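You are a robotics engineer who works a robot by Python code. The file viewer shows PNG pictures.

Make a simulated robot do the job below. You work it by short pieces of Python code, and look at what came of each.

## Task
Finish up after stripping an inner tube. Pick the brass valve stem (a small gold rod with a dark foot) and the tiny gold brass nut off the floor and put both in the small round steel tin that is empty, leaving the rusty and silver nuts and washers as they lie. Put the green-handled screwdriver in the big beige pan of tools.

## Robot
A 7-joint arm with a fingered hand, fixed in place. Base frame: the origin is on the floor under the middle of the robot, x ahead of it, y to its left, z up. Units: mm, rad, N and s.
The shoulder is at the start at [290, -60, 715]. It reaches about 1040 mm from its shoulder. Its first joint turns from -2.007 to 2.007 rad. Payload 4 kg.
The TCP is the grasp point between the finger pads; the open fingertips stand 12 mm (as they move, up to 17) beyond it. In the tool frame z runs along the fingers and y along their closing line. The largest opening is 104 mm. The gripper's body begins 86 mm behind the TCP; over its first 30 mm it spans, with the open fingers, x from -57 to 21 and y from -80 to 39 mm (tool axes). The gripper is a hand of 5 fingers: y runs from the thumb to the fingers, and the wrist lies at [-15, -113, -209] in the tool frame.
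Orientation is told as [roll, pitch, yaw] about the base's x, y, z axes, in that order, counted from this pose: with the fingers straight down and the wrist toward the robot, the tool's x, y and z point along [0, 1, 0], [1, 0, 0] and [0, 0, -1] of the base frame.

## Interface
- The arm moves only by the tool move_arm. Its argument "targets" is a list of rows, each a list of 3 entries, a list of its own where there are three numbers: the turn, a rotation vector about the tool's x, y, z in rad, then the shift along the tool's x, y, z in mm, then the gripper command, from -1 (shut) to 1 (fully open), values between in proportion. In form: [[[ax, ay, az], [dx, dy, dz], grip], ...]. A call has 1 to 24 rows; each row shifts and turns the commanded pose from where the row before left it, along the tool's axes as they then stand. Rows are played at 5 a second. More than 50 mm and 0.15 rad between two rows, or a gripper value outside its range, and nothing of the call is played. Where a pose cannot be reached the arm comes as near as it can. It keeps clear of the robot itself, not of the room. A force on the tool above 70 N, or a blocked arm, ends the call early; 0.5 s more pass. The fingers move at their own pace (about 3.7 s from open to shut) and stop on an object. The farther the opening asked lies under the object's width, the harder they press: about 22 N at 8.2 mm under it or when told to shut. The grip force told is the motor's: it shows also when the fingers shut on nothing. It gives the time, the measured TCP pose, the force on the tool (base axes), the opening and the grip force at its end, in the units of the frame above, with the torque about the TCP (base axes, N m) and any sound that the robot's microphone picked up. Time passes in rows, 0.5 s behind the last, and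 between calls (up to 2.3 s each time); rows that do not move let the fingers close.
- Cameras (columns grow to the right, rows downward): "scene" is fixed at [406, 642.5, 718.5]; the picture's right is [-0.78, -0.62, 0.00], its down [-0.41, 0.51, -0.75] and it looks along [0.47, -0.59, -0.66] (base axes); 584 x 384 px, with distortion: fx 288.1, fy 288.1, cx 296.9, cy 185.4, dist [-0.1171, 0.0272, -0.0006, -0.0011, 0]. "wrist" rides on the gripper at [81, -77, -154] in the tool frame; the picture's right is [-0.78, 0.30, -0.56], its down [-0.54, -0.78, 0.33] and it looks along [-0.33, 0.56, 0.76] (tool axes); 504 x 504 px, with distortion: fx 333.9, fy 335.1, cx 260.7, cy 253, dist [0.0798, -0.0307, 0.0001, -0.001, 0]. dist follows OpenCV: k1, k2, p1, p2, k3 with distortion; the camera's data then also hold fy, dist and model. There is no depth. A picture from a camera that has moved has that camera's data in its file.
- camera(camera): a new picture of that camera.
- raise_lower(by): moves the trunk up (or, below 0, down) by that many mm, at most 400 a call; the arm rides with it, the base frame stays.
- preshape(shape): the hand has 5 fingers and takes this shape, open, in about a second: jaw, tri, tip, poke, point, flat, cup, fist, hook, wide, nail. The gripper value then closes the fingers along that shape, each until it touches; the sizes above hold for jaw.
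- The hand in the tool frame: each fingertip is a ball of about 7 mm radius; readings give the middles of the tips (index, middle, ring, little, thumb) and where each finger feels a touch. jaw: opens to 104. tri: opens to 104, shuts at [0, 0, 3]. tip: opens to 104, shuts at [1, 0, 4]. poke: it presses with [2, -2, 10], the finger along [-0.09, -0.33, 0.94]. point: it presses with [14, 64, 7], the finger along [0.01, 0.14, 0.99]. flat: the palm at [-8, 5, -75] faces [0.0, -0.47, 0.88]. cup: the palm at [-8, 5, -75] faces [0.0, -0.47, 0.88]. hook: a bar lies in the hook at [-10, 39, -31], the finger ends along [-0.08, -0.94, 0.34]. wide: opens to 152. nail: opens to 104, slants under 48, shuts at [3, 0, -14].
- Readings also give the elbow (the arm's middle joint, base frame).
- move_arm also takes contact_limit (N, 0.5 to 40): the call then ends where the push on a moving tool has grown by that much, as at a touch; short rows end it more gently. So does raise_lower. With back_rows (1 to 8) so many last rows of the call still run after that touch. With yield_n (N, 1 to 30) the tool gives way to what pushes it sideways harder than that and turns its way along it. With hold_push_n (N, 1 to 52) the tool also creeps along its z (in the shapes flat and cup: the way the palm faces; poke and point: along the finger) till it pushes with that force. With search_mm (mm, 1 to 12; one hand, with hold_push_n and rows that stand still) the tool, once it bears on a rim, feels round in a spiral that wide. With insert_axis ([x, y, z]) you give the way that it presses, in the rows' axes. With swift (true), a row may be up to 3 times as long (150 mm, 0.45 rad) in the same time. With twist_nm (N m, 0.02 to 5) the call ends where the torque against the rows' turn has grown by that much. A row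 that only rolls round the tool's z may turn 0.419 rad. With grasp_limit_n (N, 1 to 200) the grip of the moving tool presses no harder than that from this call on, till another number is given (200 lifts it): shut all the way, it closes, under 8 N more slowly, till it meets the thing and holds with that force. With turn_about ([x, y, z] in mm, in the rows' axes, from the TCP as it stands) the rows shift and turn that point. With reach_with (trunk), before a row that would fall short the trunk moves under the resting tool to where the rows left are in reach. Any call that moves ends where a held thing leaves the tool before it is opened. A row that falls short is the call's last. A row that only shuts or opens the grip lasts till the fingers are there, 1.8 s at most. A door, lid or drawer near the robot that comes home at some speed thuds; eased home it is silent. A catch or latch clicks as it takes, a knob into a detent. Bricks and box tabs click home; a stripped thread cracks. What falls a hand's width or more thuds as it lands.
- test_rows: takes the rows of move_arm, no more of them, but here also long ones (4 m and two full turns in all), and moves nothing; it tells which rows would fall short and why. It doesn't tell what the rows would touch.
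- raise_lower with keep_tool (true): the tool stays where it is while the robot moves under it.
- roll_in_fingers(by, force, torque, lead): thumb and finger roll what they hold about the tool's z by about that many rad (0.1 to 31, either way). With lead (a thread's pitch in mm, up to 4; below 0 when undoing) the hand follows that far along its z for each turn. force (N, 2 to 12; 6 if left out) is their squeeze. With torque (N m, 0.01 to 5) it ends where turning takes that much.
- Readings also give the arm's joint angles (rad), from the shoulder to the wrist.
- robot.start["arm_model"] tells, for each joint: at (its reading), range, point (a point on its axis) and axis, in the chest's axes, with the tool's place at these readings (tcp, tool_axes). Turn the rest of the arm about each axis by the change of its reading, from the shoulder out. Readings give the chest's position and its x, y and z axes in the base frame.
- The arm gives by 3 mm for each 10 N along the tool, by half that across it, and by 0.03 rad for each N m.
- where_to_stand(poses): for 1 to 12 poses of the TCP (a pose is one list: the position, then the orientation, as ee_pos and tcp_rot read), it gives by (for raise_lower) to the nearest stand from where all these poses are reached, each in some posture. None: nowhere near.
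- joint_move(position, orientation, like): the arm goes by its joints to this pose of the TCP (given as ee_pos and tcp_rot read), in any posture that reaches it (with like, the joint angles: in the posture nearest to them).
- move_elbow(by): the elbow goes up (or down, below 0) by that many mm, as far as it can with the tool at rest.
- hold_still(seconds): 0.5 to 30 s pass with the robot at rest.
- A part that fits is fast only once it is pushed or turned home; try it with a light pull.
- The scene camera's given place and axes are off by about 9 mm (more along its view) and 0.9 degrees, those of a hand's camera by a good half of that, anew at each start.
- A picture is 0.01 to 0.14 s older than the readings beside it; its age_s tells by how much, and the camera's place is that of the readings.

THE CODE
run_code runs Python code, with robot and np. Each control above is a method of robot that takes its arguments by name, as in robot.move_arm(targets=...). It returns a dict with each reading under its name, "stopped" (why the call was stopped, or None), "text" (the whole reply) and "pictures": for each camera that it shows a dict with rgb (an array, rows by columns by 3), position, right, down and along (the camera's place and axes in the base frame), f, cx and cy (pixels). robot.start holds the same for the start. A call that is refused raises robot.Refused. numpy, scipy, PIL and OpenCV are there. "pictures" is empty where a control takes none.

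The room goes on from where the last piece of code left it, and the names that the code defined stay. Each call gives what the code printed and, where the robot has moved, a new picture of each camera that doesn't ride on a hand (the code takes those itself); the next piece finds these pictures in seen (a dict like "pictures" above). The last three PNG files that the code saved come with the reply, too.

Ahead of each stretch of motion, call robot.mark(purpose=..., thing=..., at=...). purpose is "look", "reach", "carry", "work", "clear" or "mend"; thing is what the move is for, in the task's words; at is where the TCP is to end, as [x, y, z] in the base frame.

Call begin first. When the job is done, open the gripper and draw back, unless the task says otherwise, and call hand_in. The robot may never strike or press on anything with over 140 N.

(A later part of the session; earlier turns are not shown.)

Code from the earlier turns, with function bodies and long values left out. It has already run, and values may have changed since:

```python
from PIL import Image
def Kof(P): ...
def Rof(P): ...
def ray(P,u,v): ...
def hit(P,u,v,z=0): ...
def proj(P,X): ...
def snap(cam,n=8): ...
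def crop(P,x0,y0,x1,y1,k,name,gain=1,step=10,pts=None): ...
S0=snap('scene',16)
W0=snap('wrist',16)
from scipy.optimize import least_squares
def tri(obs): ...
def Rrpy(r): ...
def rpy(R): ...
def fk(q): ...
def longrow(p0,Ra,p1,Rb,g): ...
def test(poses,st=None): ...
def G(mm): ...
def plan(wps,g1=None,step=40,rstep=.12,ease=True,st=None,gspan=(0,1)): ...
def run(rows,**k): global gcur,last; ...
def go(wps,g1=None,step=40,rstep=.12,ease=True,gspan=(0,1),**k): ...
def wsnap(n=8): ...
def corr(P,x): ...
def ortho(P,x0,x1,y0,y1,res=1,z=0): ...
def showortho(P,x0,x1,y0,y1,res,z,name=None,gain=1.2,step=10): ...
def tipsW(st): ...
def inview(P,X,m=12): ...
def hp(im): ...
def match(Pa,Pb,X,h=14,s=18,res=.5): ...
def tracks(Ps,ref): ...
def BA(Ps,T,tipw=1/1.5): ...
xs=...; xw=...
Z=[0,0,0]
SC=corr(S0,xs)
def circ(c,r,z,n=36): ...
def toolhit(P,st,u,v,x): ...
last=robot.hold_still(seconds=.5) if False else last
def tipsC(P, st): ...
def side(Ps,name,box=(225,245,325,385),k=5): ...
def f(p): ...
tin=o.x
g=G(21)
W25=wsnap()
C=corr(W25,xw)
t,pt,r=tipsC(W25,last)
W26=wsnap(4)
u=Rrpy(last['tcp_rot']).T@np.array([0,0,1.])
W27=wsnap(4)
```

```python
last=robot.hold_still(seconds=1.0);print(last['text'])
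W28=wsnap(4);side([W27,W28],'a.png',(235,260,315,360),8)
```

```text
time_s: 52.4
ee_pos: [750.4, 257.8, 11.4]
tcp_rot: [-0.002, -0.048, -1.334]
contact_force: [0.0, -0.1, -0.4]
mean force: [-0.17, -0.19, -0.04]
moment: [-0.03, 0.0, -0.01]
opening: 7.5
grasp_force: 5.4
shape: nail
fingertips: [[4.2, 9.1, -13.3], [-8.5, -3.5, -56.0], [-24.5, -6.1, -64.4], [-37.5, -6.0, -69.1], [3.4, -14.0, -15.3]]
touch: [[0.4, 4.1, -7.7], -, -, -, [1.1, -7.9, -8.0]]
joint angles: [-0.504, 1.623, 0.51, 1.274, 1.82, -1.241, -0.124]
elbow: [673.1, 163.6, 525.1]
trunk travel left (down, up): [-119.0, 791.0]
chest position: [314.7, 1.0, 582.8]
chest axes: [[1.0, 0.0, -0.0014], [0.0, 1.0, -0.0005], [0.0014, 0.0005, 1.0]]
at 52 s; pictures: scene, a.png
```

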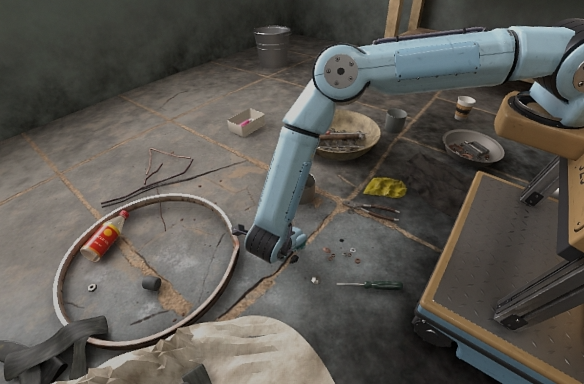

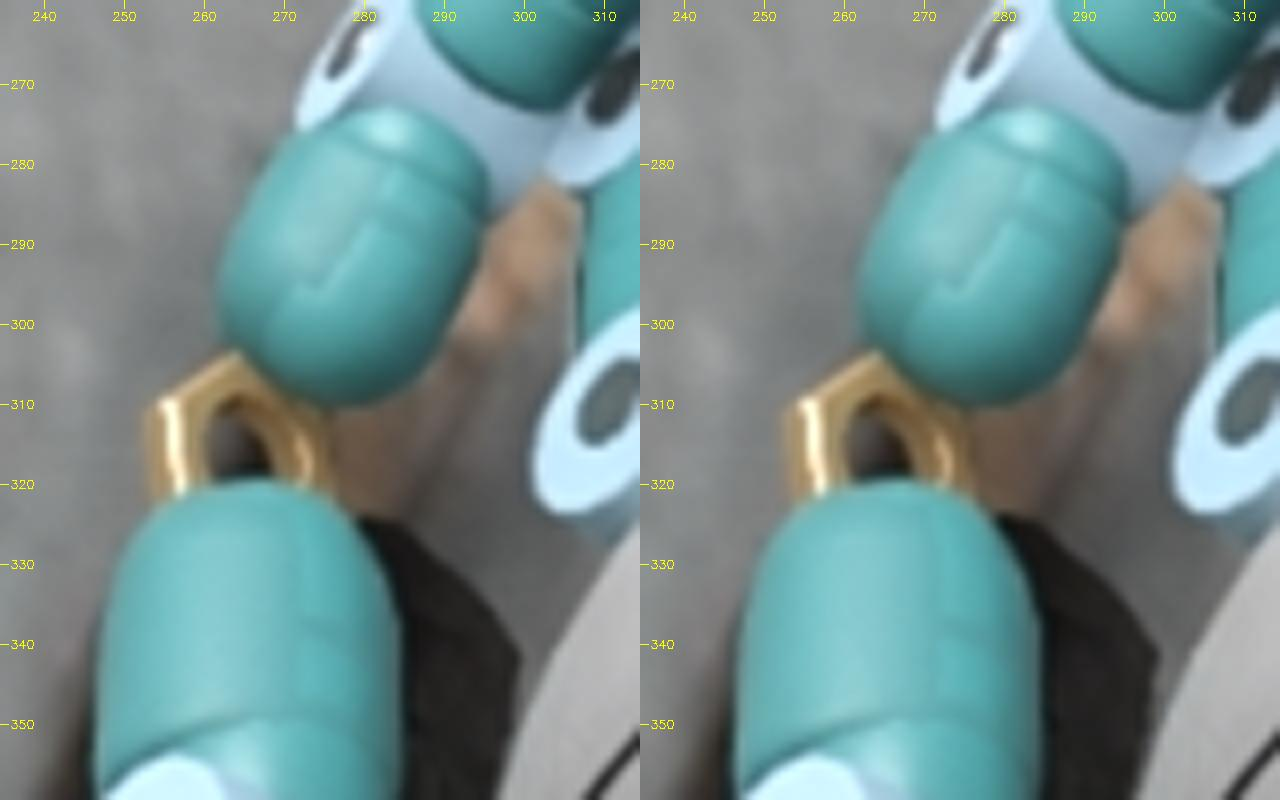

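```python
R=Rrpy([0,0,-.95]);p=np.r_[tin[:2],54]+R@np.array([0,2,0]);print(p)
robot.mark(purpose='carry',thing='tiny gold brass nut',at=p.tolist())
go([[765,230,62,0,-.04,-1.29],[820,125,102,0,-.02,-1.12],[p[0]-3,p[1]+6,92,0,0,-.96],[p[0],p[1],70,0,0,-.95]],-1,step=26)
W29=wsnap(4);crop(W29,0,0,504,504,2,'a.png',1.3,step=50,pts=proj(corr(W29,xw),circ(tin,tin[2],tin[3])))
```

```text
[881.951  15.434  54.   ]
time_s: 55.8
ee_pos: [882.5, 14.3, 70.2]
tcp_rot: [0.003, 0.001, -0.952]
contact_force: [0.2, -0.5, -0.4]
moment: [-0.01, 0.04, 0.01]
opening: 6.1
grasp_force: 4.7
shape: nail
fingertips: [[2.8, 10.2, -13.3], [-8.5, -3.5, -56.0], [-24.3, -5.4, -64.1], [-37.5, -6.0, -69.1], [2.8, -13.0, -14.5]]
touch: [[-0.2, 5.3, -7.2], -, -, -, [-0.6, -7.9, -7.8]]
joint angles: [-0.093, 1.358, 0.272, 1.669, 1.307, -0.85, -0.3]
elbow: [734.4, -11.1, 633.7]
joints allow a turn about the tool's z of: [4.887, -4.712]
trunk travel left (down, up): [-119.0, 791.0]
chest position: [314.8, 0.7, 582.8]
chest axes: [[1.0, -0.0001, -0.0015], [0.0001, 1.0, 0.0], [0.0015, 0.0, 1.0]]
at 56 s; pictures: scene, a.png
```

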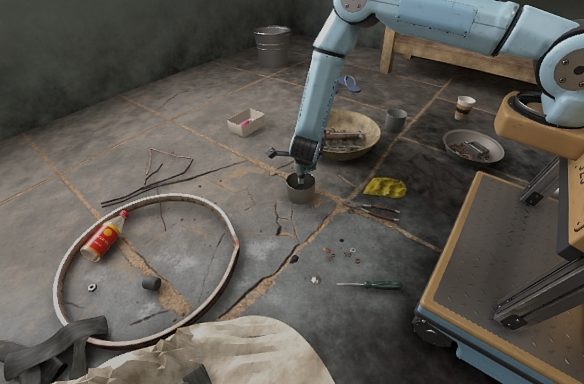

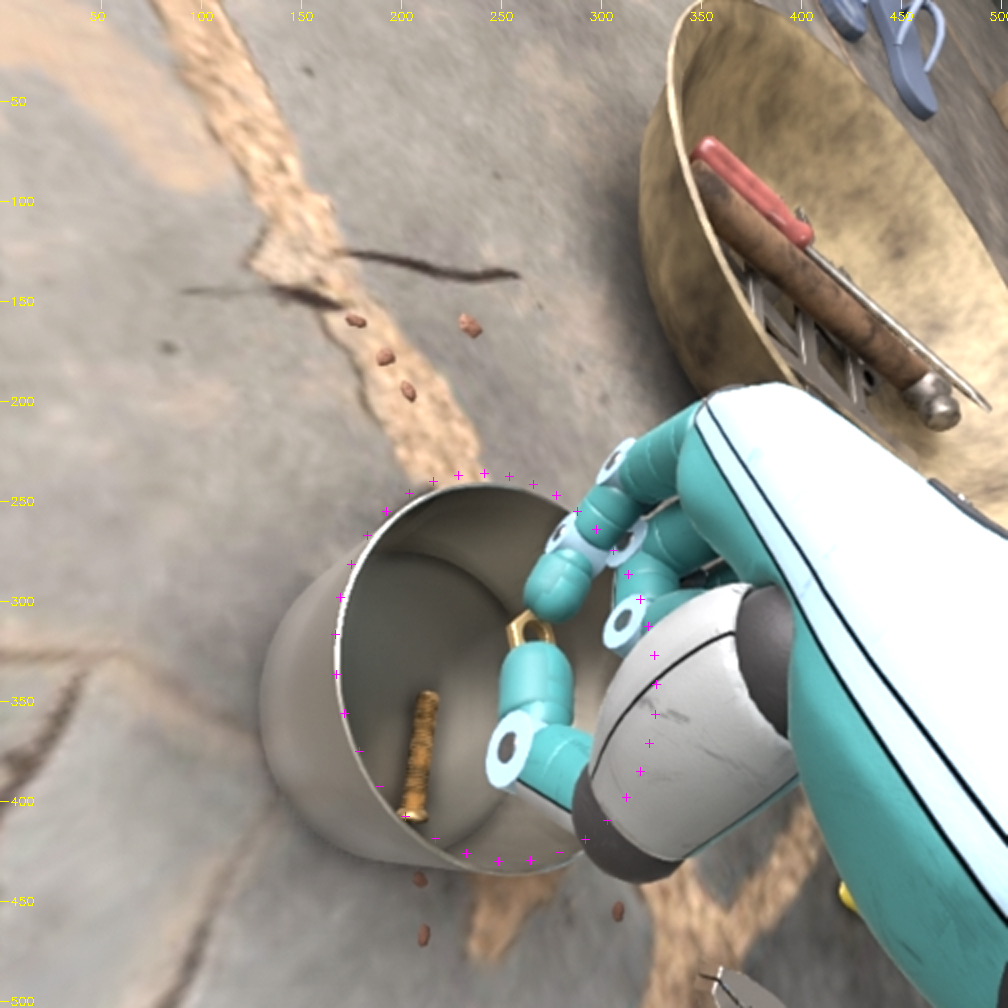

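```python
run([[Z,[0,-3,9],-1],[Z,[0,-1,6],-1],[Z,[0,0,3],-1],[Z,Z,G(18)]])
W30=wsnap(4);crop(W30,100,200,380,480,4,'a.png',1.5,step=50)
S2=snap('scene',12);S2C=corr(S2,xs)
a=showortho(S2C,400,600,110,290,.25,11,step=20,gain=2);b=showortho(corr(W0,xw),400,600,110,290,.25,11,step=20,gain=1.8)
Image.fromarray(np.hstack([a,b])).save('b.png')
```

```text
time_s: 57.9
ee_pos: [880.3, 17.7, 51.7]
tcp_rot: [0.003, 0.001, -0.952]
contact_force: [-0.4, 0.3, 0.7]
moment: [0.01, 0.01, -0.01]
opening: 18.7
grasp_force: 0.0
shape: nail
fingertips: [[2.7, 17.0, -13.3], [-7.6, -3.9, -46.8], [-25.1, -6.6, -56.0], [-37.1, -7.1, -63.5], [1.7, -17.4, -15.4]]
joint angles: [-0.103, 1.4, 0.269, 1.635, 1.3, -0.852, -0.288]
elbow: [736.4, -2.4, 618.5]
joints allow a turn about the tool's z of: [4.887, -1.92]
trunk travel left (down, up): [-119.0, 791.0]
chest position: [314.8, 0.7, 582.8]
chest axes: [[1.0, 0.0, -0.0016], [0.0, 1.0, 0.0], [0.0016, 0.0, 1.0]]
at 58 s; pictures: scene, a.png, b.png
```

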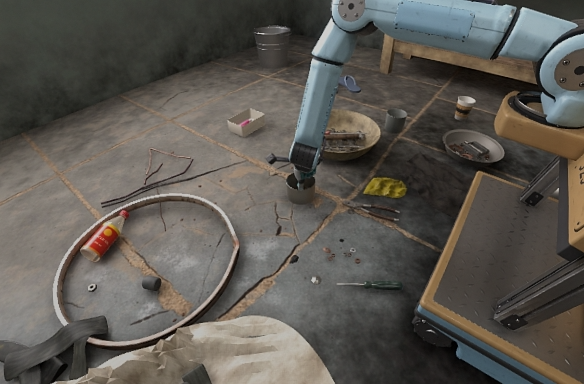

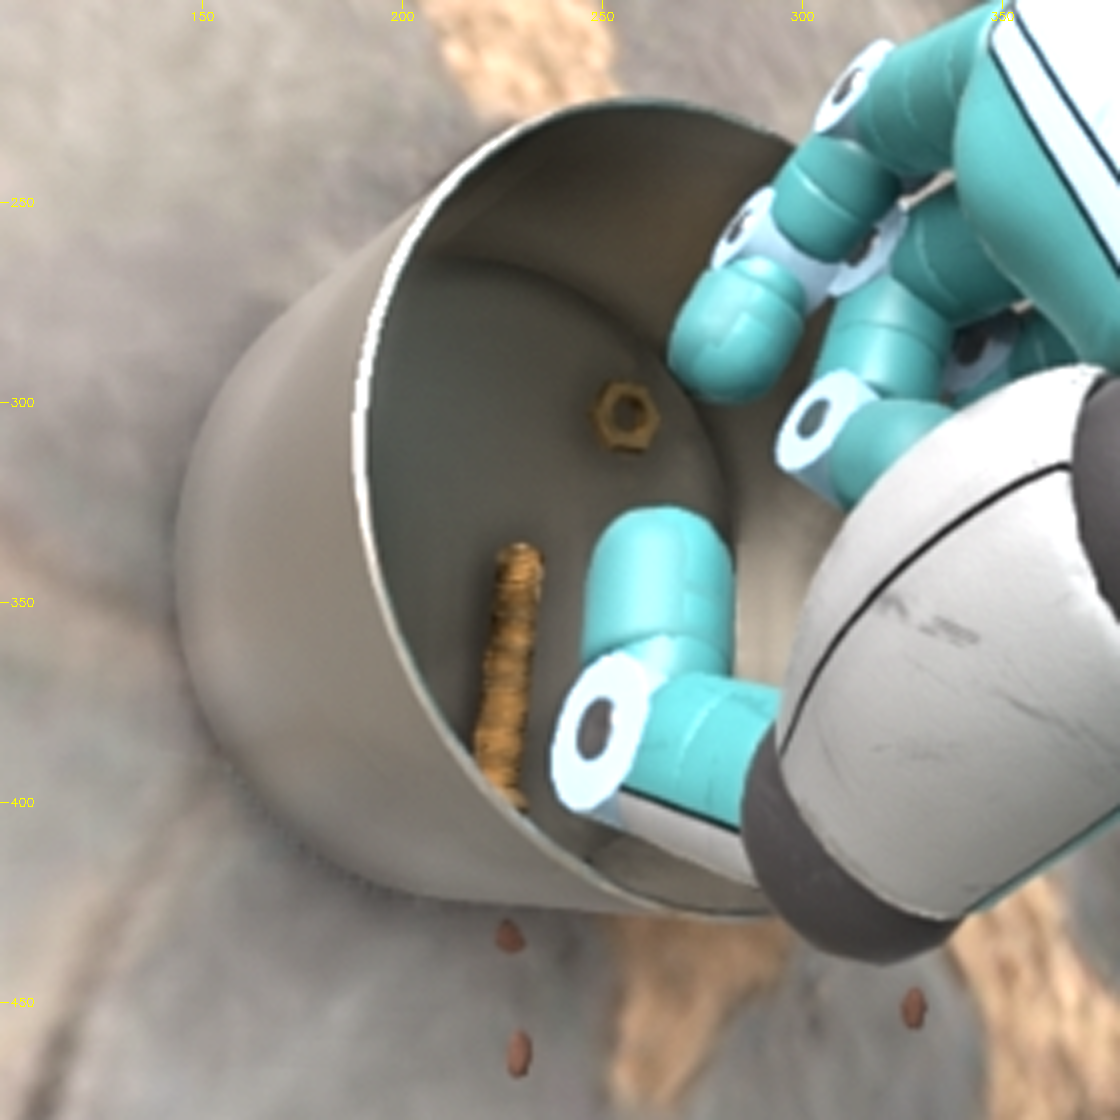

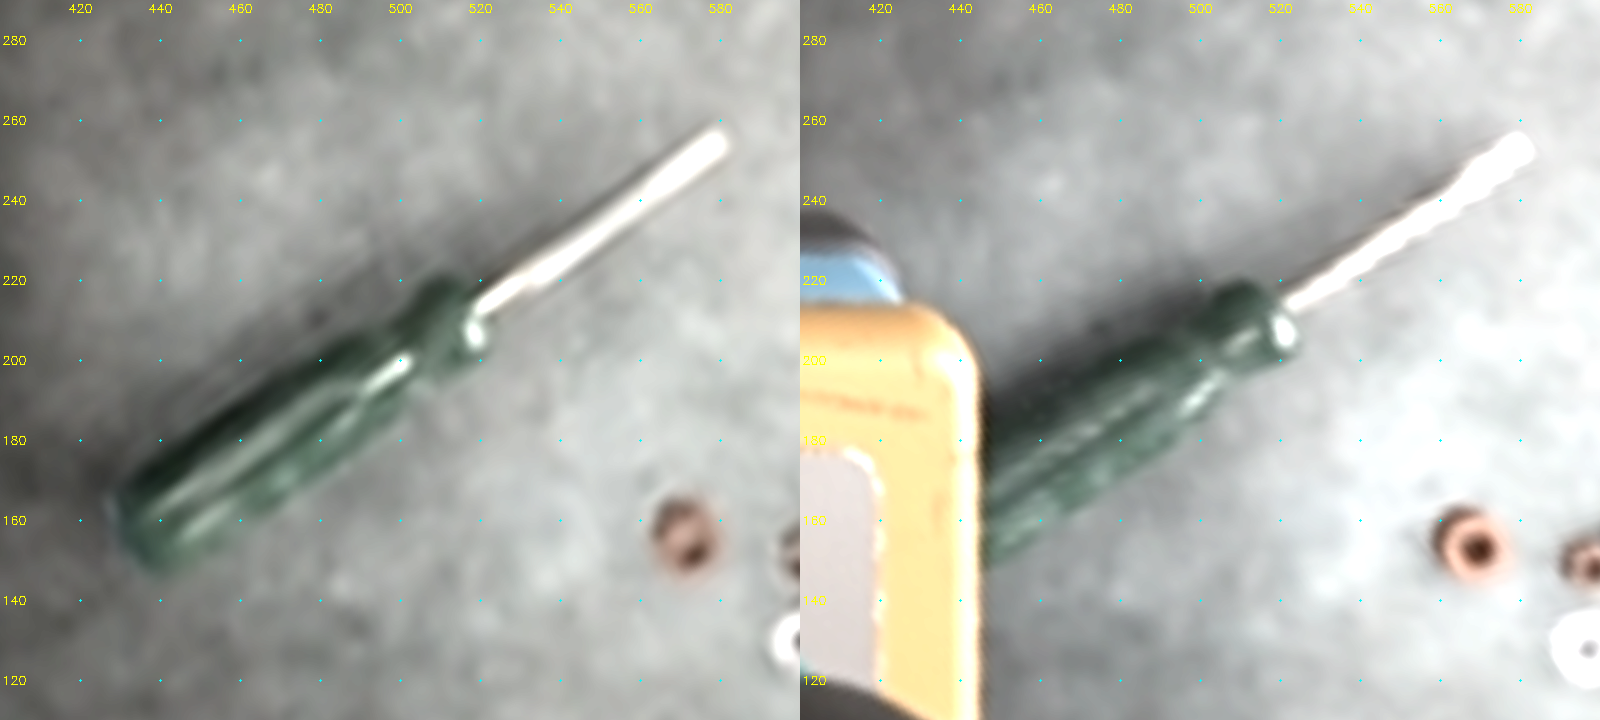

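```python
ori=[-.12,.05,-.983]
txt=test([[872,21,98,0,0,-.95],[720,90,125,-.05,.02,-.965],[497,190,100,*ori],[488,190,13,*ori],[510,185,90,*ori],[800,-150,190,*ori],[930,-300,70,*ori]]);print(txt)
if txt.startswith('every row'):
    robot.mark(purpose='reach',thing='green-handled screwdriver',at=[488,190,15])
    go([[872,21,98,0,0,-.95],[720,90,125,-.05,.02,-.965],[497,190,100,*ori]],G(40),step=40,gspan=(.2,1),grasp_limit_n=200)
    last=robot.preshape(shape='tri');gcur=1.;print(last['text'])
    W31=wsnap();C=corr(W31,xw);crop(W31,0,0,504,504,2,'a.png',1.2,step=50)
    showortho(C,410,600,120,280,.2,11.5,'b.png',step=10,gain=1.4)
```

```text
every row is in reach
fingertips at the last pose, as now bent (base frame): [[945.0, -311.0, 82.0], [928.0, -299.0, 117.0], [914.0, -306.0, 128.0], [905.0, -313.0, 136.0], [925.0, -284.0, 84.0]]
time_s: 61.2
ee_pos: [495.7, 188.9, 98.2]
tcp_rot: [-0.117, 0.048, -0.975]
contact_force: [-0.4, -0.1, 0.2]
moment: [0.0, 0.03, -0.01]
opening: 39.8
grasp_force: 0.1
shape: nail
fingertips: [[2.1, 26.8, -13.7], [-7.6, -3.9, -46.8], [-25.4, -5.9, -54.8], [-35.3, -8.9, -62.4], [1.2, -28.1, -14.8]]
joint angles: [-0.581, 1.41, 0.6, 2.155, 1.562, -1.157, 0.374]
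elbow: [656.0, 190.7, 617.6]
joints allow a turn about the tool's z of: [4.014, -6.283]
trunk travel left (down, up): [-119.0, 791.0]
chest position: [315.9, -0.5, 579.7]
chest axes: [[1.0, -0.0001, -0.0013], [0.0001, 1.0, -0.0005], [0.0013, 0.0005, 1.0]]
time_s: 62.1
ee_pos: [495.7, 189.2, 98.2]
tcp_rot: [-0.117, 0.05, -0.977]
contact_force: [0.5, -0.7, -0.4]
moment: [0.0, 0.01, -0.01]
opening: 95.6
grasp_force: 0.1
shape: tri
fingertips: [[7.5, 55.9, 3.9], [-8.6, 53.6, 3.2], [-25.4, -5.9, -54.8], [-35.3, -8.9, -62.4], [-0.2, -58.3, 1.9]]
joint angles: [-0.579, 1.41, 0.6, 2.155, 1.562, -1.155, 0.372]
elbow: [656.0, 190.7, 617.6]
trunk travel left (down, up): [-119.0, 791.0]
chest position: [315.9, -0.4, 579.7]
chest axes: [[1.0, 0.0, -0.0013], [0.0, 1.0, -0.0005], [0.0013, 0.0005, 1.0]]
at 62 s; pictures: scene, a.png, b.png
```

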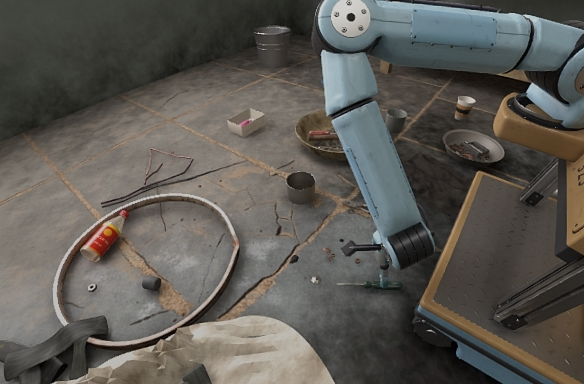

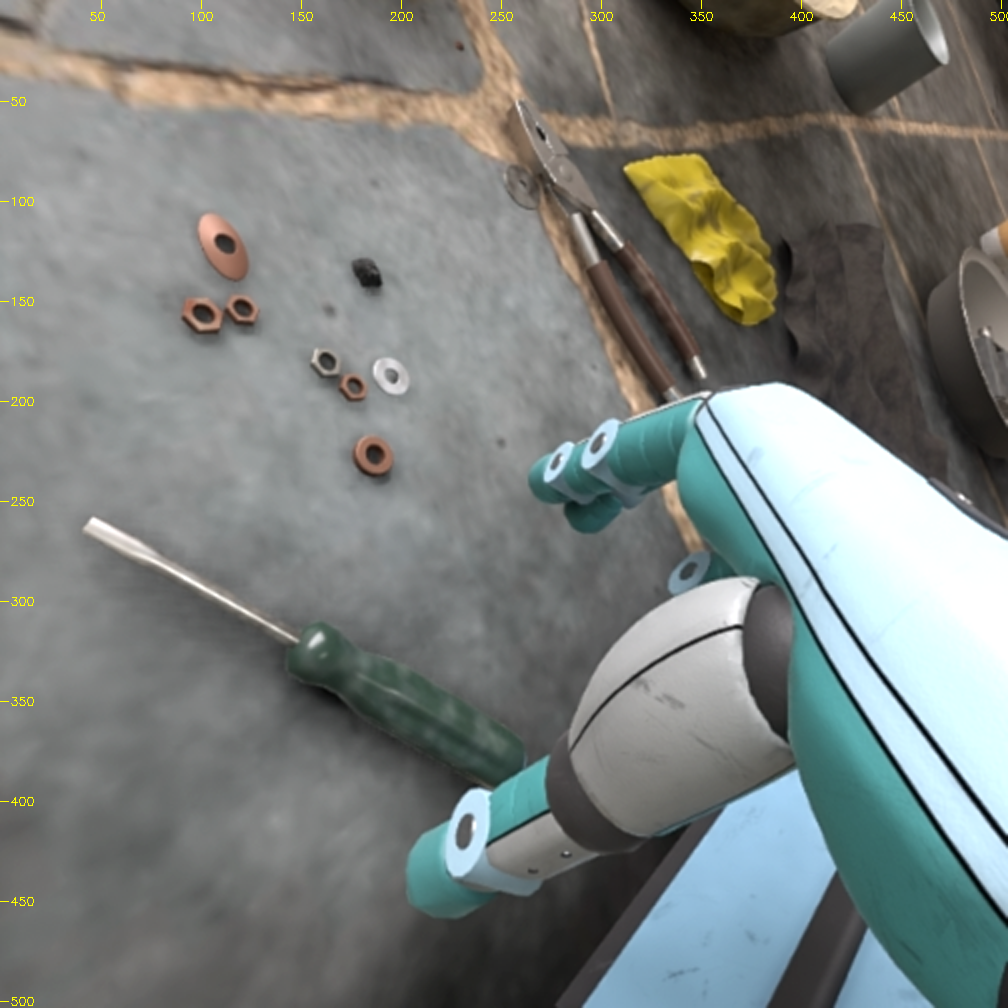

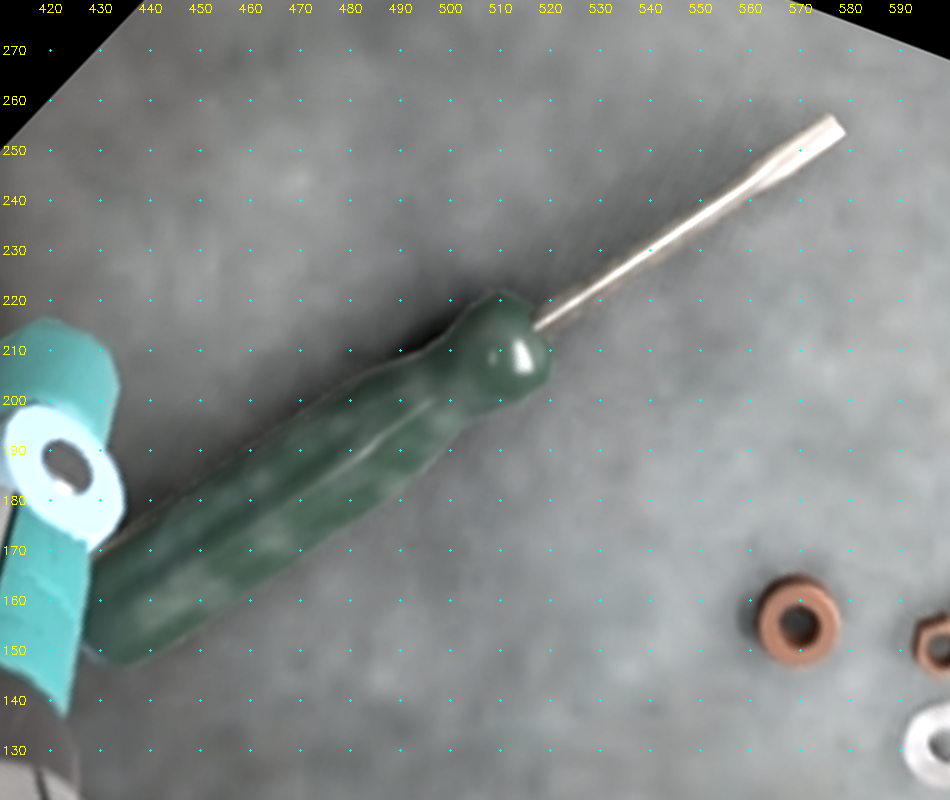

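```python
ori=[-.12,.05,-.99]
robot.mark(purpose='reach',thing='green-handled screwdriver',at=[482,191,19])
rows=plan([[485,190.5,50,*ori],[482.5,191.3,22,*ori]],G(46),step=14)
txt=robot.test_rows(targets=rows+[[Z,[0,0,8],G(46)]])['text'];print(txt)
if txt.startswith('every'):
    run(rows)
    W32=wsnap(4);C=corr(W32,xw);t,pt,r=tipsC(W32,last);print(t)
    crop(W32,0,0,504,504,2,'a.png',1.2,step=50,pts=proj(C,[t[0],t[1],t[4],[*pt[:2],12]]))
```

```text
every row is in reach
fingertips at the last pose, as now bent (base frame): [[519.0, 148.0, 9.0], [505.0, 138.0, 10.0], [464.0, 185.0, 74.0], [456.0, 180.0, 82.0], [450.0, 241.0, 17.0]]
time_s: 64.3
ee_pos: [483.2, 191.3, 22.4]
tcp_rot: [-0.119, 0.05, -0.993]
contact_force: [-0.3, 0.5, -0.3]
moment: [-0.01, -0.01, -0.03]
opening: 42.4
grasp_force: 0.1
shape: tri
fingertips: [[9.2, 28.7, 4.6], [-9.6, 28.0, 3.0], [-25.2, -6.8, -56.0], [-36.0, -7.8, -63.5], [-0.7, -26.5, 3.2]]
joint angles: [-0.637, 1.573, 0.541, 2.007, 1.501, -1.121, 0.403]
elbow: [642.6, 209.5, 544.7]
joints allow a turn about the tool's z of: [4.014, -5.76]
trunk travel left (down, up): [-119.0, 791.0]
chest position: [315.9, -0.4, 579.7]
chest axes: [[1.0, 0.0, -0.0013], [0.0, 1.0, -0.0005], [0.0013, 0.0005, 1.0]]
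[[505.197 173.554  15.663]
 [489.46  163.874  19.553]
 [465.155 185.796  81.708]
 [456.637 180.888  90.497]
 [467.034 214.317  21.082]]
at 64 s; pictures: scene, a.png
```

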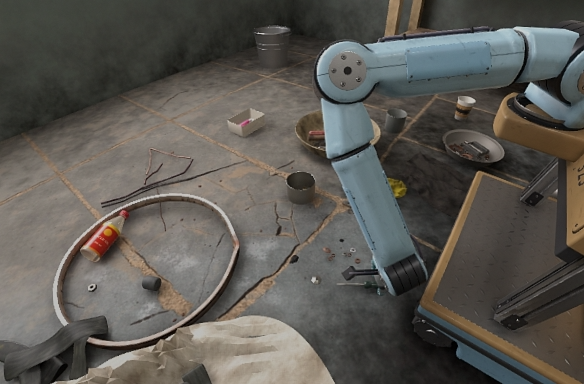

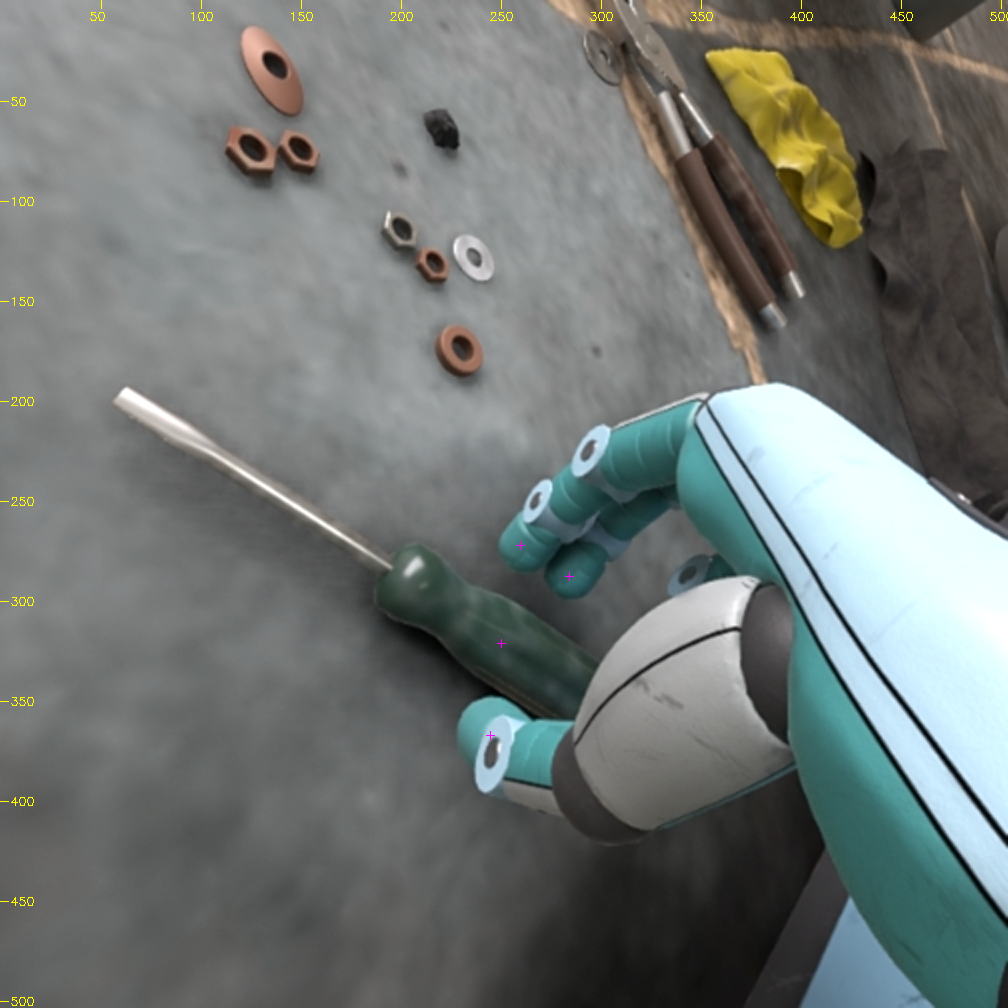

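```python
for ori in ([-.10,0.0,-.99],[-.12,.01,-.99],[-.12,.03,-.99],[-.12,.05,-.99]):
    rows=plan([[481.5,191,13.3+20*ori[1],*ori]],G(40),step=3.2,ease=False)
    txt=robot.test_rows(targets=rows)['text'];print(ori,txt)
    if txt.startswith('every'): break
run(rows,contact_limit=3)
run([[Z,Z,-1]]*2,grasp_limit_n=12)
W33=wsnap(4);C=corr(W33,xw);t,pt,r=tipsC(W33,last);print(t)
crop(W33,40,150,360,440,3,'a.png',1.3,step=50)
```

```text
[-0.1, 0.0, -0.99] every row is in reach
fingertips at the last pose, as now bent (base frame): [[504.0, 172.0, 10.0], [489.0, 162.0, 12.0], [461.0, 186.0, 73.0], [452.0, 181.0, 81.0], [466.0, 213.0, 12.0]]
time_s: 65.5
ee_pos: [481.0, 191.5, 14.2]
tcp_rot: [-0.107, 0.003, -0.987]
contact_force: [0.1, -0.3, 0.4]
moment: [0.0, 0.01, 0.02]
opening: 39.8
grasp_force: 0.0
shape: tri
fingertips: [[9.8, 26.7, 4.4], [-8.9, 26.9, 3.4], [-25.1, -7.4, -55.5], [-36.3, -7.8, -62.5], [0.0, -26.9, 2.0]]
joint angles: [-0.677, 1.6, 0.532, 1.969, 1.524, -1.155, 0.41]
elbow: [631.6, 225.7, 533.3]
joints allow a turn about the tool's z of: [4.014, -0.349]
trunk travel left (down, up): [-119.0, 791.0]
chest position: [315.9, -0.4, 579.8]
chest axes: [[1.0, 0.0, -0.0013], [0.0, 1.0, -0.0006], [0.0013, 0.0006, 1.0]]
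time_s: 67.5
ee_pos: [481.3, 191.5, 14.4]
tcp_rot: [-0.109, 0.002, -0.987]
contact_force: [-0.3, -0.5, -0.3]
mean force: [0.18, 0.02, -0.17]
moment: [-0.01, 0.02, 0.04]
opening: 18.8
grasp_force: 12.2
shape: tri
fingertips: [[9.3, 14.9, 3.8], [-7.9, 16.3, 3.7], [-24.5, -7.2, -62.3], [-36.3, -8.6, -67.2], [0.4, -18.8, 4.5]]
touch: [[8.8, 10.3, 2.1], [-7.7, 10.8, 2.9], -, -, [1.1, -14.5, 3.4]]
joint angles: [-0.677, 1.6, 0.532, 1.969, 1.524, -1.155, 0.41]
elbow: [629.9, 220.1, 535.3]
joints allow a turn about the tool's z of: [4.014, -0.349]
trunk travel left (down, up): [-119.0, 791.0]
chest position: [315.9, -0.4, 579.8]
chest axes: [[1.0, 0.0, -0.0013], [0.0, 1.0, -0.0005], [0.0013, 0.0005, 1.0]]
[[496.204 186.324   8.435]
 [482.737 175.71   10.392]
 [461.956 190.087  77.807]
 [451.849 185.059  83.954]
 [470.141 209.474   8.715]]
at 68 s; pictures: scene, a.png
```

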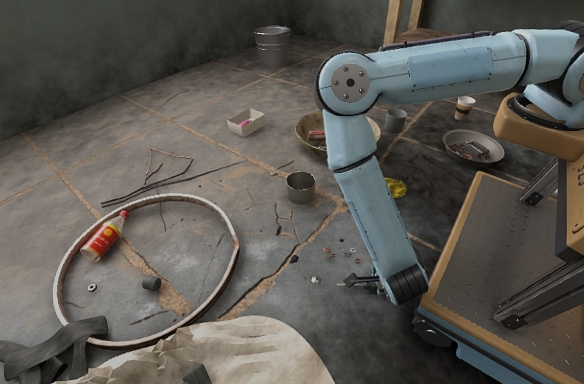

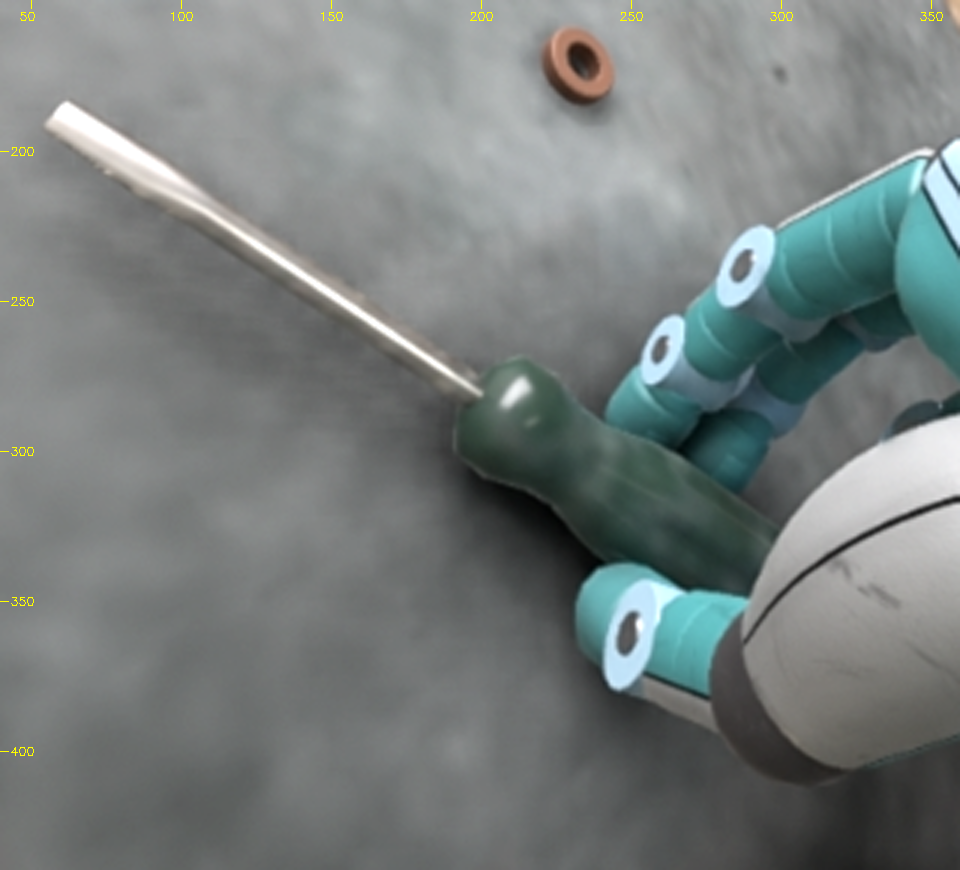

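```python
C=corr(W29,xw)
crop(W29,310,0,504,240,5,'a.png',1.4,step=10)
crop(S0,290,100,390,165,14,'b.png',1.6,step=10)
print('red end',tri([(SC,309.3,132),(C,353,72)]),'red neck',tri([(SC,329,132.3),(C,403,122)]),'red tip',tri([(SC,365,133),(C,494,203)]),'ball',tri([(SC,360,135.5),(C,471,206)]))
rs=[(294.8,128),(380,133),(337,108.9),(337,152.3),(310,146),(365,147.5),(310,113),(365,115)];rw=[(335,50),(343,5),(350,105),(370,152),(395,188),(425,35),(470,95),(500,140)]
def f(p): return [np.linalg.norm(hit(SC,*u,p[3])[:2]-p[:2])-p[2] for u in rs]+[np.linalg.norm(hit(C,*u,p[3])[:2]-p[:2])-p[2] for u in rw]
o=least_squares(f,[960,-340,185,80]);print(o.x,o.fun);pan=o.x
showortho(C,750,1180,-560,-130,.5,25,'c.png',1.4,50);
```

```text
red end [1077.783 -308.272   39.295] red neck [ 995.678 -346.92    47.751] red tip [ 846.144 -402.341   72.266] ball [ 858.524 -384.345   58.22 ]
[ 961.737 -359.928  188.846   77.719] [  1.358  -2.184   2.312   3.249   3.691  -5.182  -0.354   3.464  -2.504
  -3.2    -2.105   2.587   0.022   2.764 -10.856   6.938]
at 68 s; pictures: a.png, b.png, c.png
```

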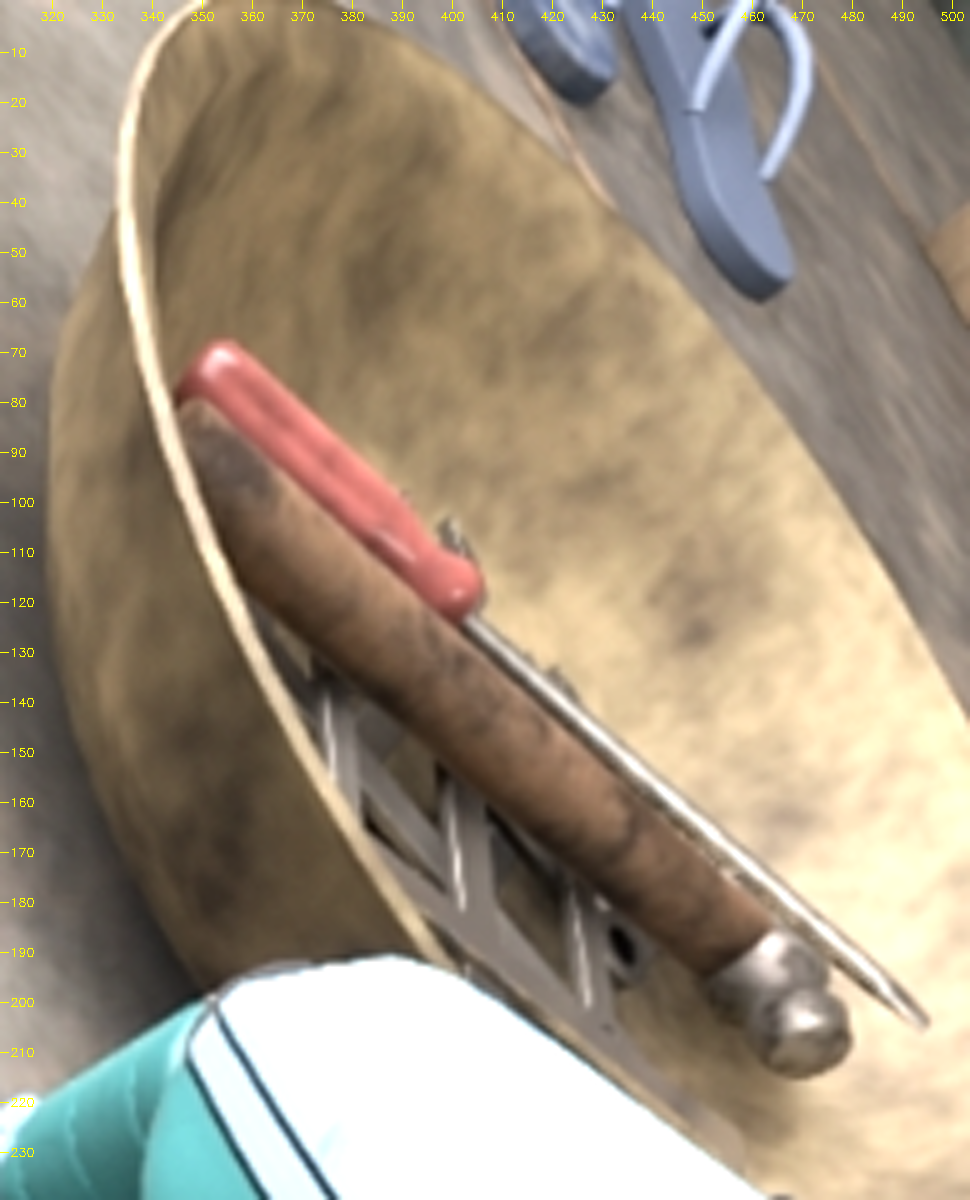

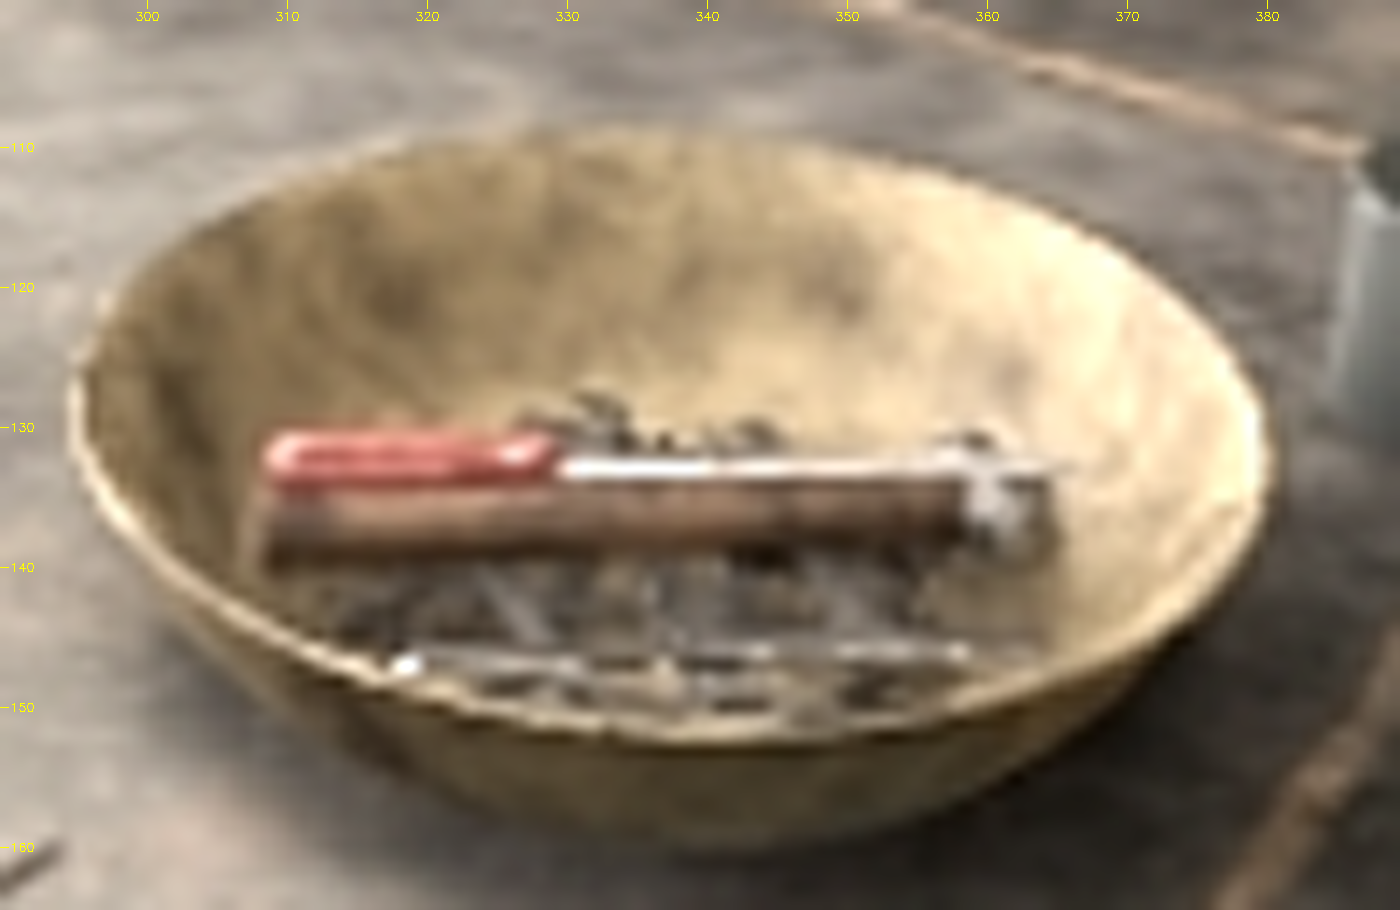

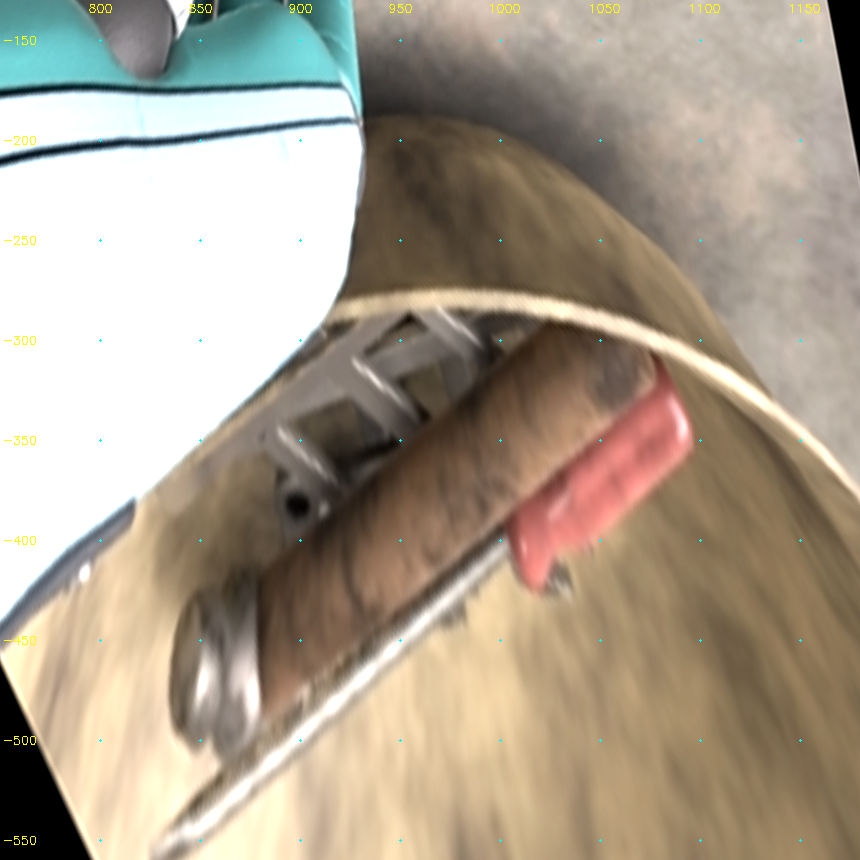

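```python
ori=[-.107,0,-.975]
robot.mark(purpose='carry',thing='green-handled screwdriver',at=[917,-330,42])
rows=plan([[488,190,62,-.107,0,-.987],[560,115,150,*ori],[800,-195,180,*ori],[915,-326,125,*ori]],-1,step=40)
print(len(rows));txt=robot.test_rows(targets=rows)['text'];print(txt)
if txt.startswith('every'):
    run(rows)
    W34=wsnap();C=corr(W34,xw);crop(W34,0,0,504,504,2,'a.png',1.2,step=50,pts=proj(C,circ(pan,pan[2],pan[3])))
    showortho(C,780,1130,-520,-190,.35,20,'b.png',1.3,50)
```

```text
21
every row is in reach
fingertips at the last pose, as now bent (base frame): [[929.0, -335.0, 121.0], [915.0, -346.0, 123.0], [894.0, -332.0, 190.0], [885.0, -337.0, 196.0], [903.0, -312.0, 123.0]]
time_s: 72.5
ee_pos: [914.6, -327.8, 125.2]
tcp_rot: [-0.101, -0.001, -0.977]
contact_force: [0.1, 0.0, -1.4]
moment: [-0.04, 0.01, 0.02]
opening: 19.9
grasp_force: 12.7
shape: tri
fingertips: [[7.9, 14.8, 3.8], [-7.9, 16.3, 3.7], [-25.3, -4.1, -64.2], [-36.7, -6.2, -70.6], [0.4, -18.8, 4.5]]
touch: [[8.2, 10.7, 2.1], [-8.0, 11.3, 3.3], -, -, [1.5, -14.3, 3.0]]
joint angles: [0.26, 1.244, -0.059, 1.59, 1.229, -0.445, -0.618]
elbow: [713.3, -169.2, 683.5]
joints allow a turn about the tool's z of: [1.92, -2.967]
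trunk travel left (down, up): [-119.0, 791.0]
chest position: [314.4, 0.0, 583.4]
chest axes: [[1.0, 0.0, -0.0016], [0.0, 1.0, 0.0006], [0.0016, -0.0006, 1.0]]
at 72 s; pictures: scene, a.png, b.png
```

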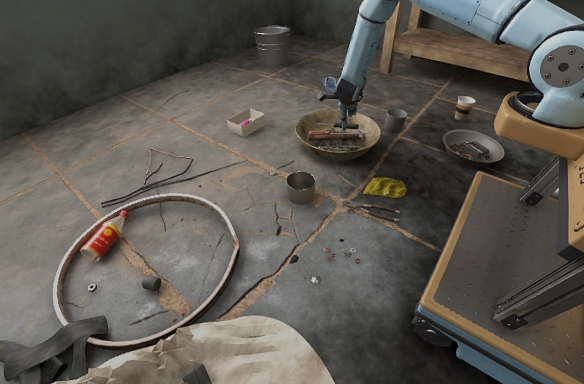

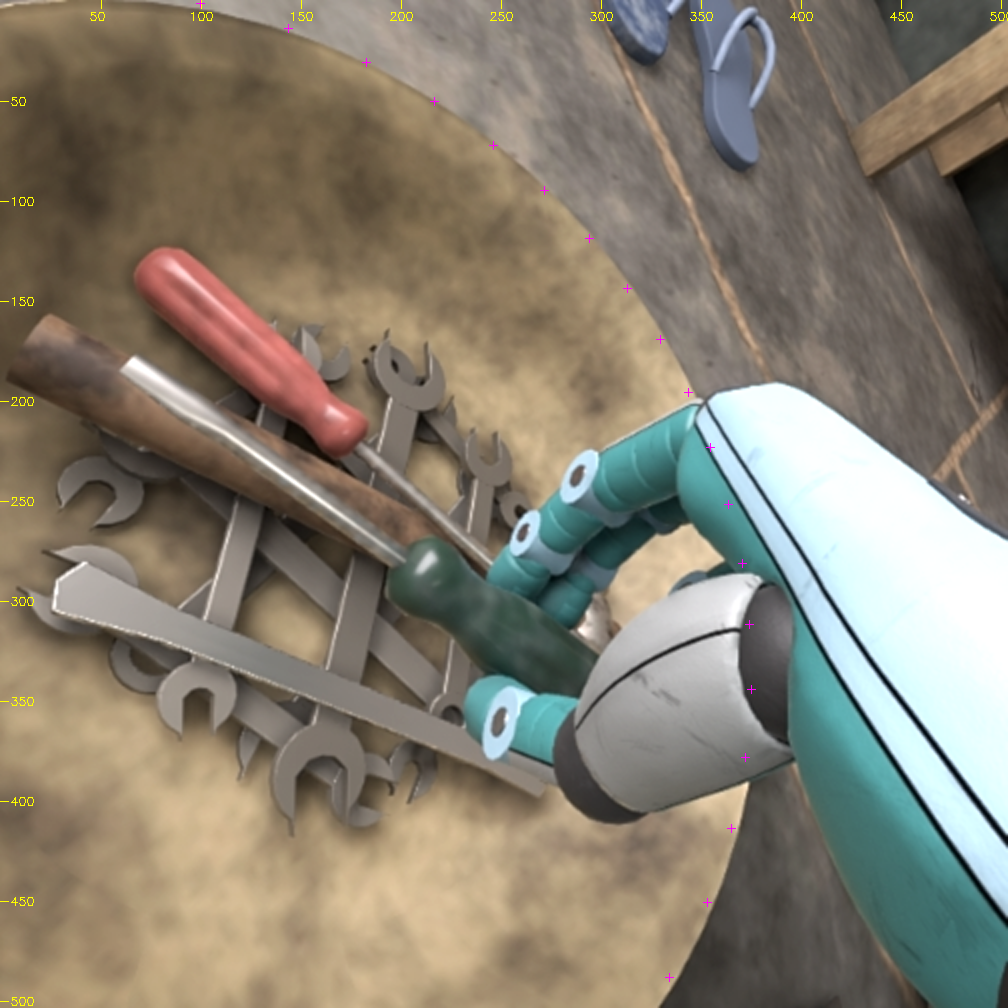

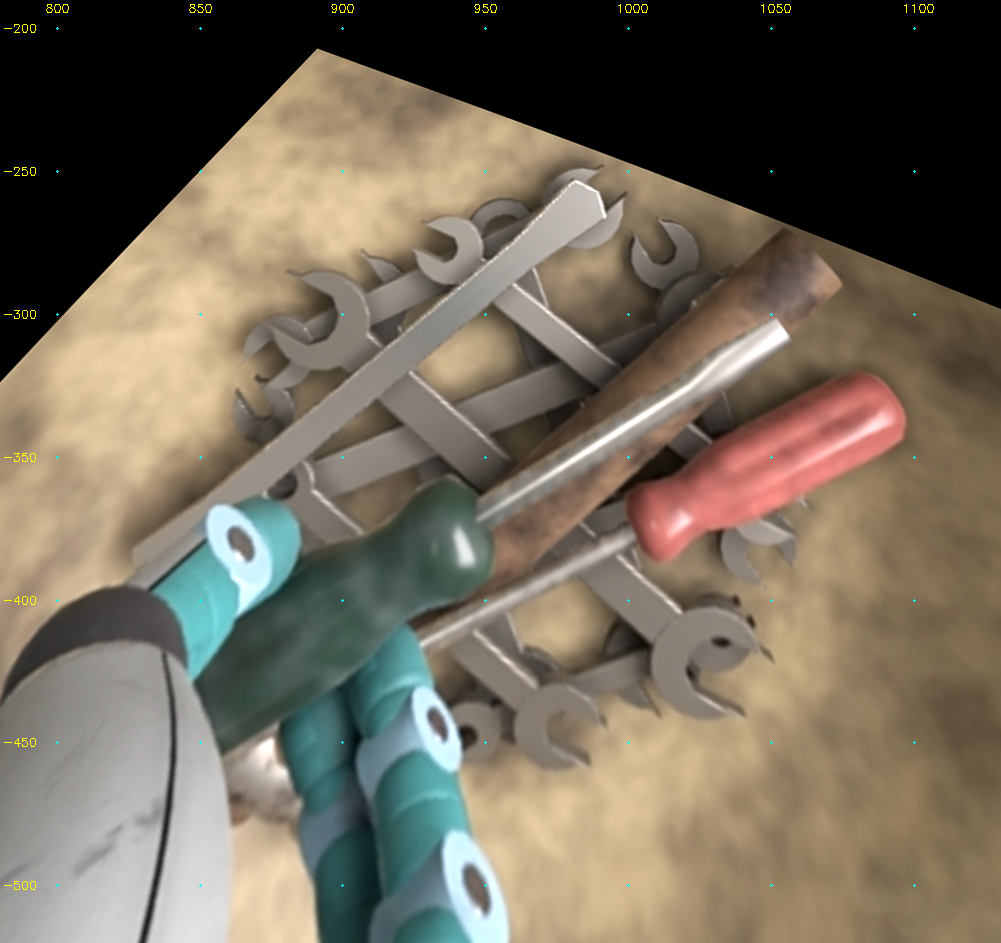

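```python
ori=[-.115,0,-.86]
robot.mark(purpose='carry',thing='green-handled screwdriver',at=[923,-329,38])
print(test([[923,-329,66,*ori],[923,-329,25,*ori]]))
go([[923,-329,68,*ori]],-1,step=20)
go([[923,-329,26,*ori]],-1,step=4,ease=False,contact_limit=2)
W35=wsnap(4);crop(W35,0,0,504,504,2,'a.png',1.2,step=50)
S3=snap('scene');crop(S3,290,90,390,165,12,'b.png',1.6)
```

```text
every row is in reach
fingertips at the last pose, as now bent (base frame): [[937.0, -335.0, 21.0], [926.0, -347.0, 22.0], [906.0, -337.0, 93.0], [896.0, -343.0, 99.0], [910.0, -314.0, 22.0]]
time_s: 74.0
ee_pos: [922.2, -328.5, 69.1]
tcp_rot: [-0.115, 0.004, -0.861]
contact_force: [-0.2, 0.2, -0.8]
moment: [-0.01, -0.01, -0.03]
opening: 20.1
grasp_force: 11.8
shape: tri
fingertips: [[9.3, 14.8, 4.4], [-9.2, 16.1, 4.7], [-25.3, -4.1, -64.2], [-36.7, -6.2, -70.6], [0.4, -18.8, 4.5]]
touch: [[8.9, 11.2, 2.2], [-9.3, 10.2, 3.4], -, -, [1.1, -14.2, 2.9]]
joint angles: [0.281, 1.372, -0.049, 1.48, 1.059, -0.429, -0.571]
elbow: [719.0, -178.8, 629.3]
joints allow a turn about the tool's z of: [1.745, -2.443]
trunk travel left (down, up): [-119.0, 791.0]
chest position: [314.4, 0.1, 583.4]
chest axes: [[1.0, 0.0, -0.0016], [0.0, 1.0, 0.0006], [0.0016, -0.0006, 1.0]]
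time_s: 76.5
ee_pos: [921.9, -328.3, 37.9]
tcp_rot: [-0.116, -0.002, -0.861]
contact_force: [-0.1, -0.1, 0.0]
moment: [0.02, 0.0, 0.01]
opening: 20.4
grasp_force: 11.5
shape: tri
fingertips: [[9.1, 15.0, 3.0], [-8.7, 15.1, 2.9], [-25.3, -4.1, -64.2], [-36.7, -6.2, -70.6], [0.3, -18.8, 3.4]]
touch: [[9.0, 10.0, 2.6], [-8.0, 10.7, 2.4], -, -, [-0.3, -13.0, 2.8]]
joint angles: [0.281, 1.445, -0.047, 1.414, 1.044, -0.438, -0.553]
elbow: [723.1, -179.7, 594.9]
joints allow a turn about the tool's z of: [1.571, -2.269]
trunk travel left (down, up): [-119.0, 791.0]
chest position: [314.4, 0.0, 583.4]
chest axes: [[1.0, 0.0, -0.0016], [0.0, 1.0, 0.0006], [0.0016, -0.0006, 1.0]]
stopped in row 10: the force on the tool changed by as much as was asked; the commanded pose now lies on the row's line, as far along as the tool got
at 77 s; pictures: scene, a.png, b.png
```

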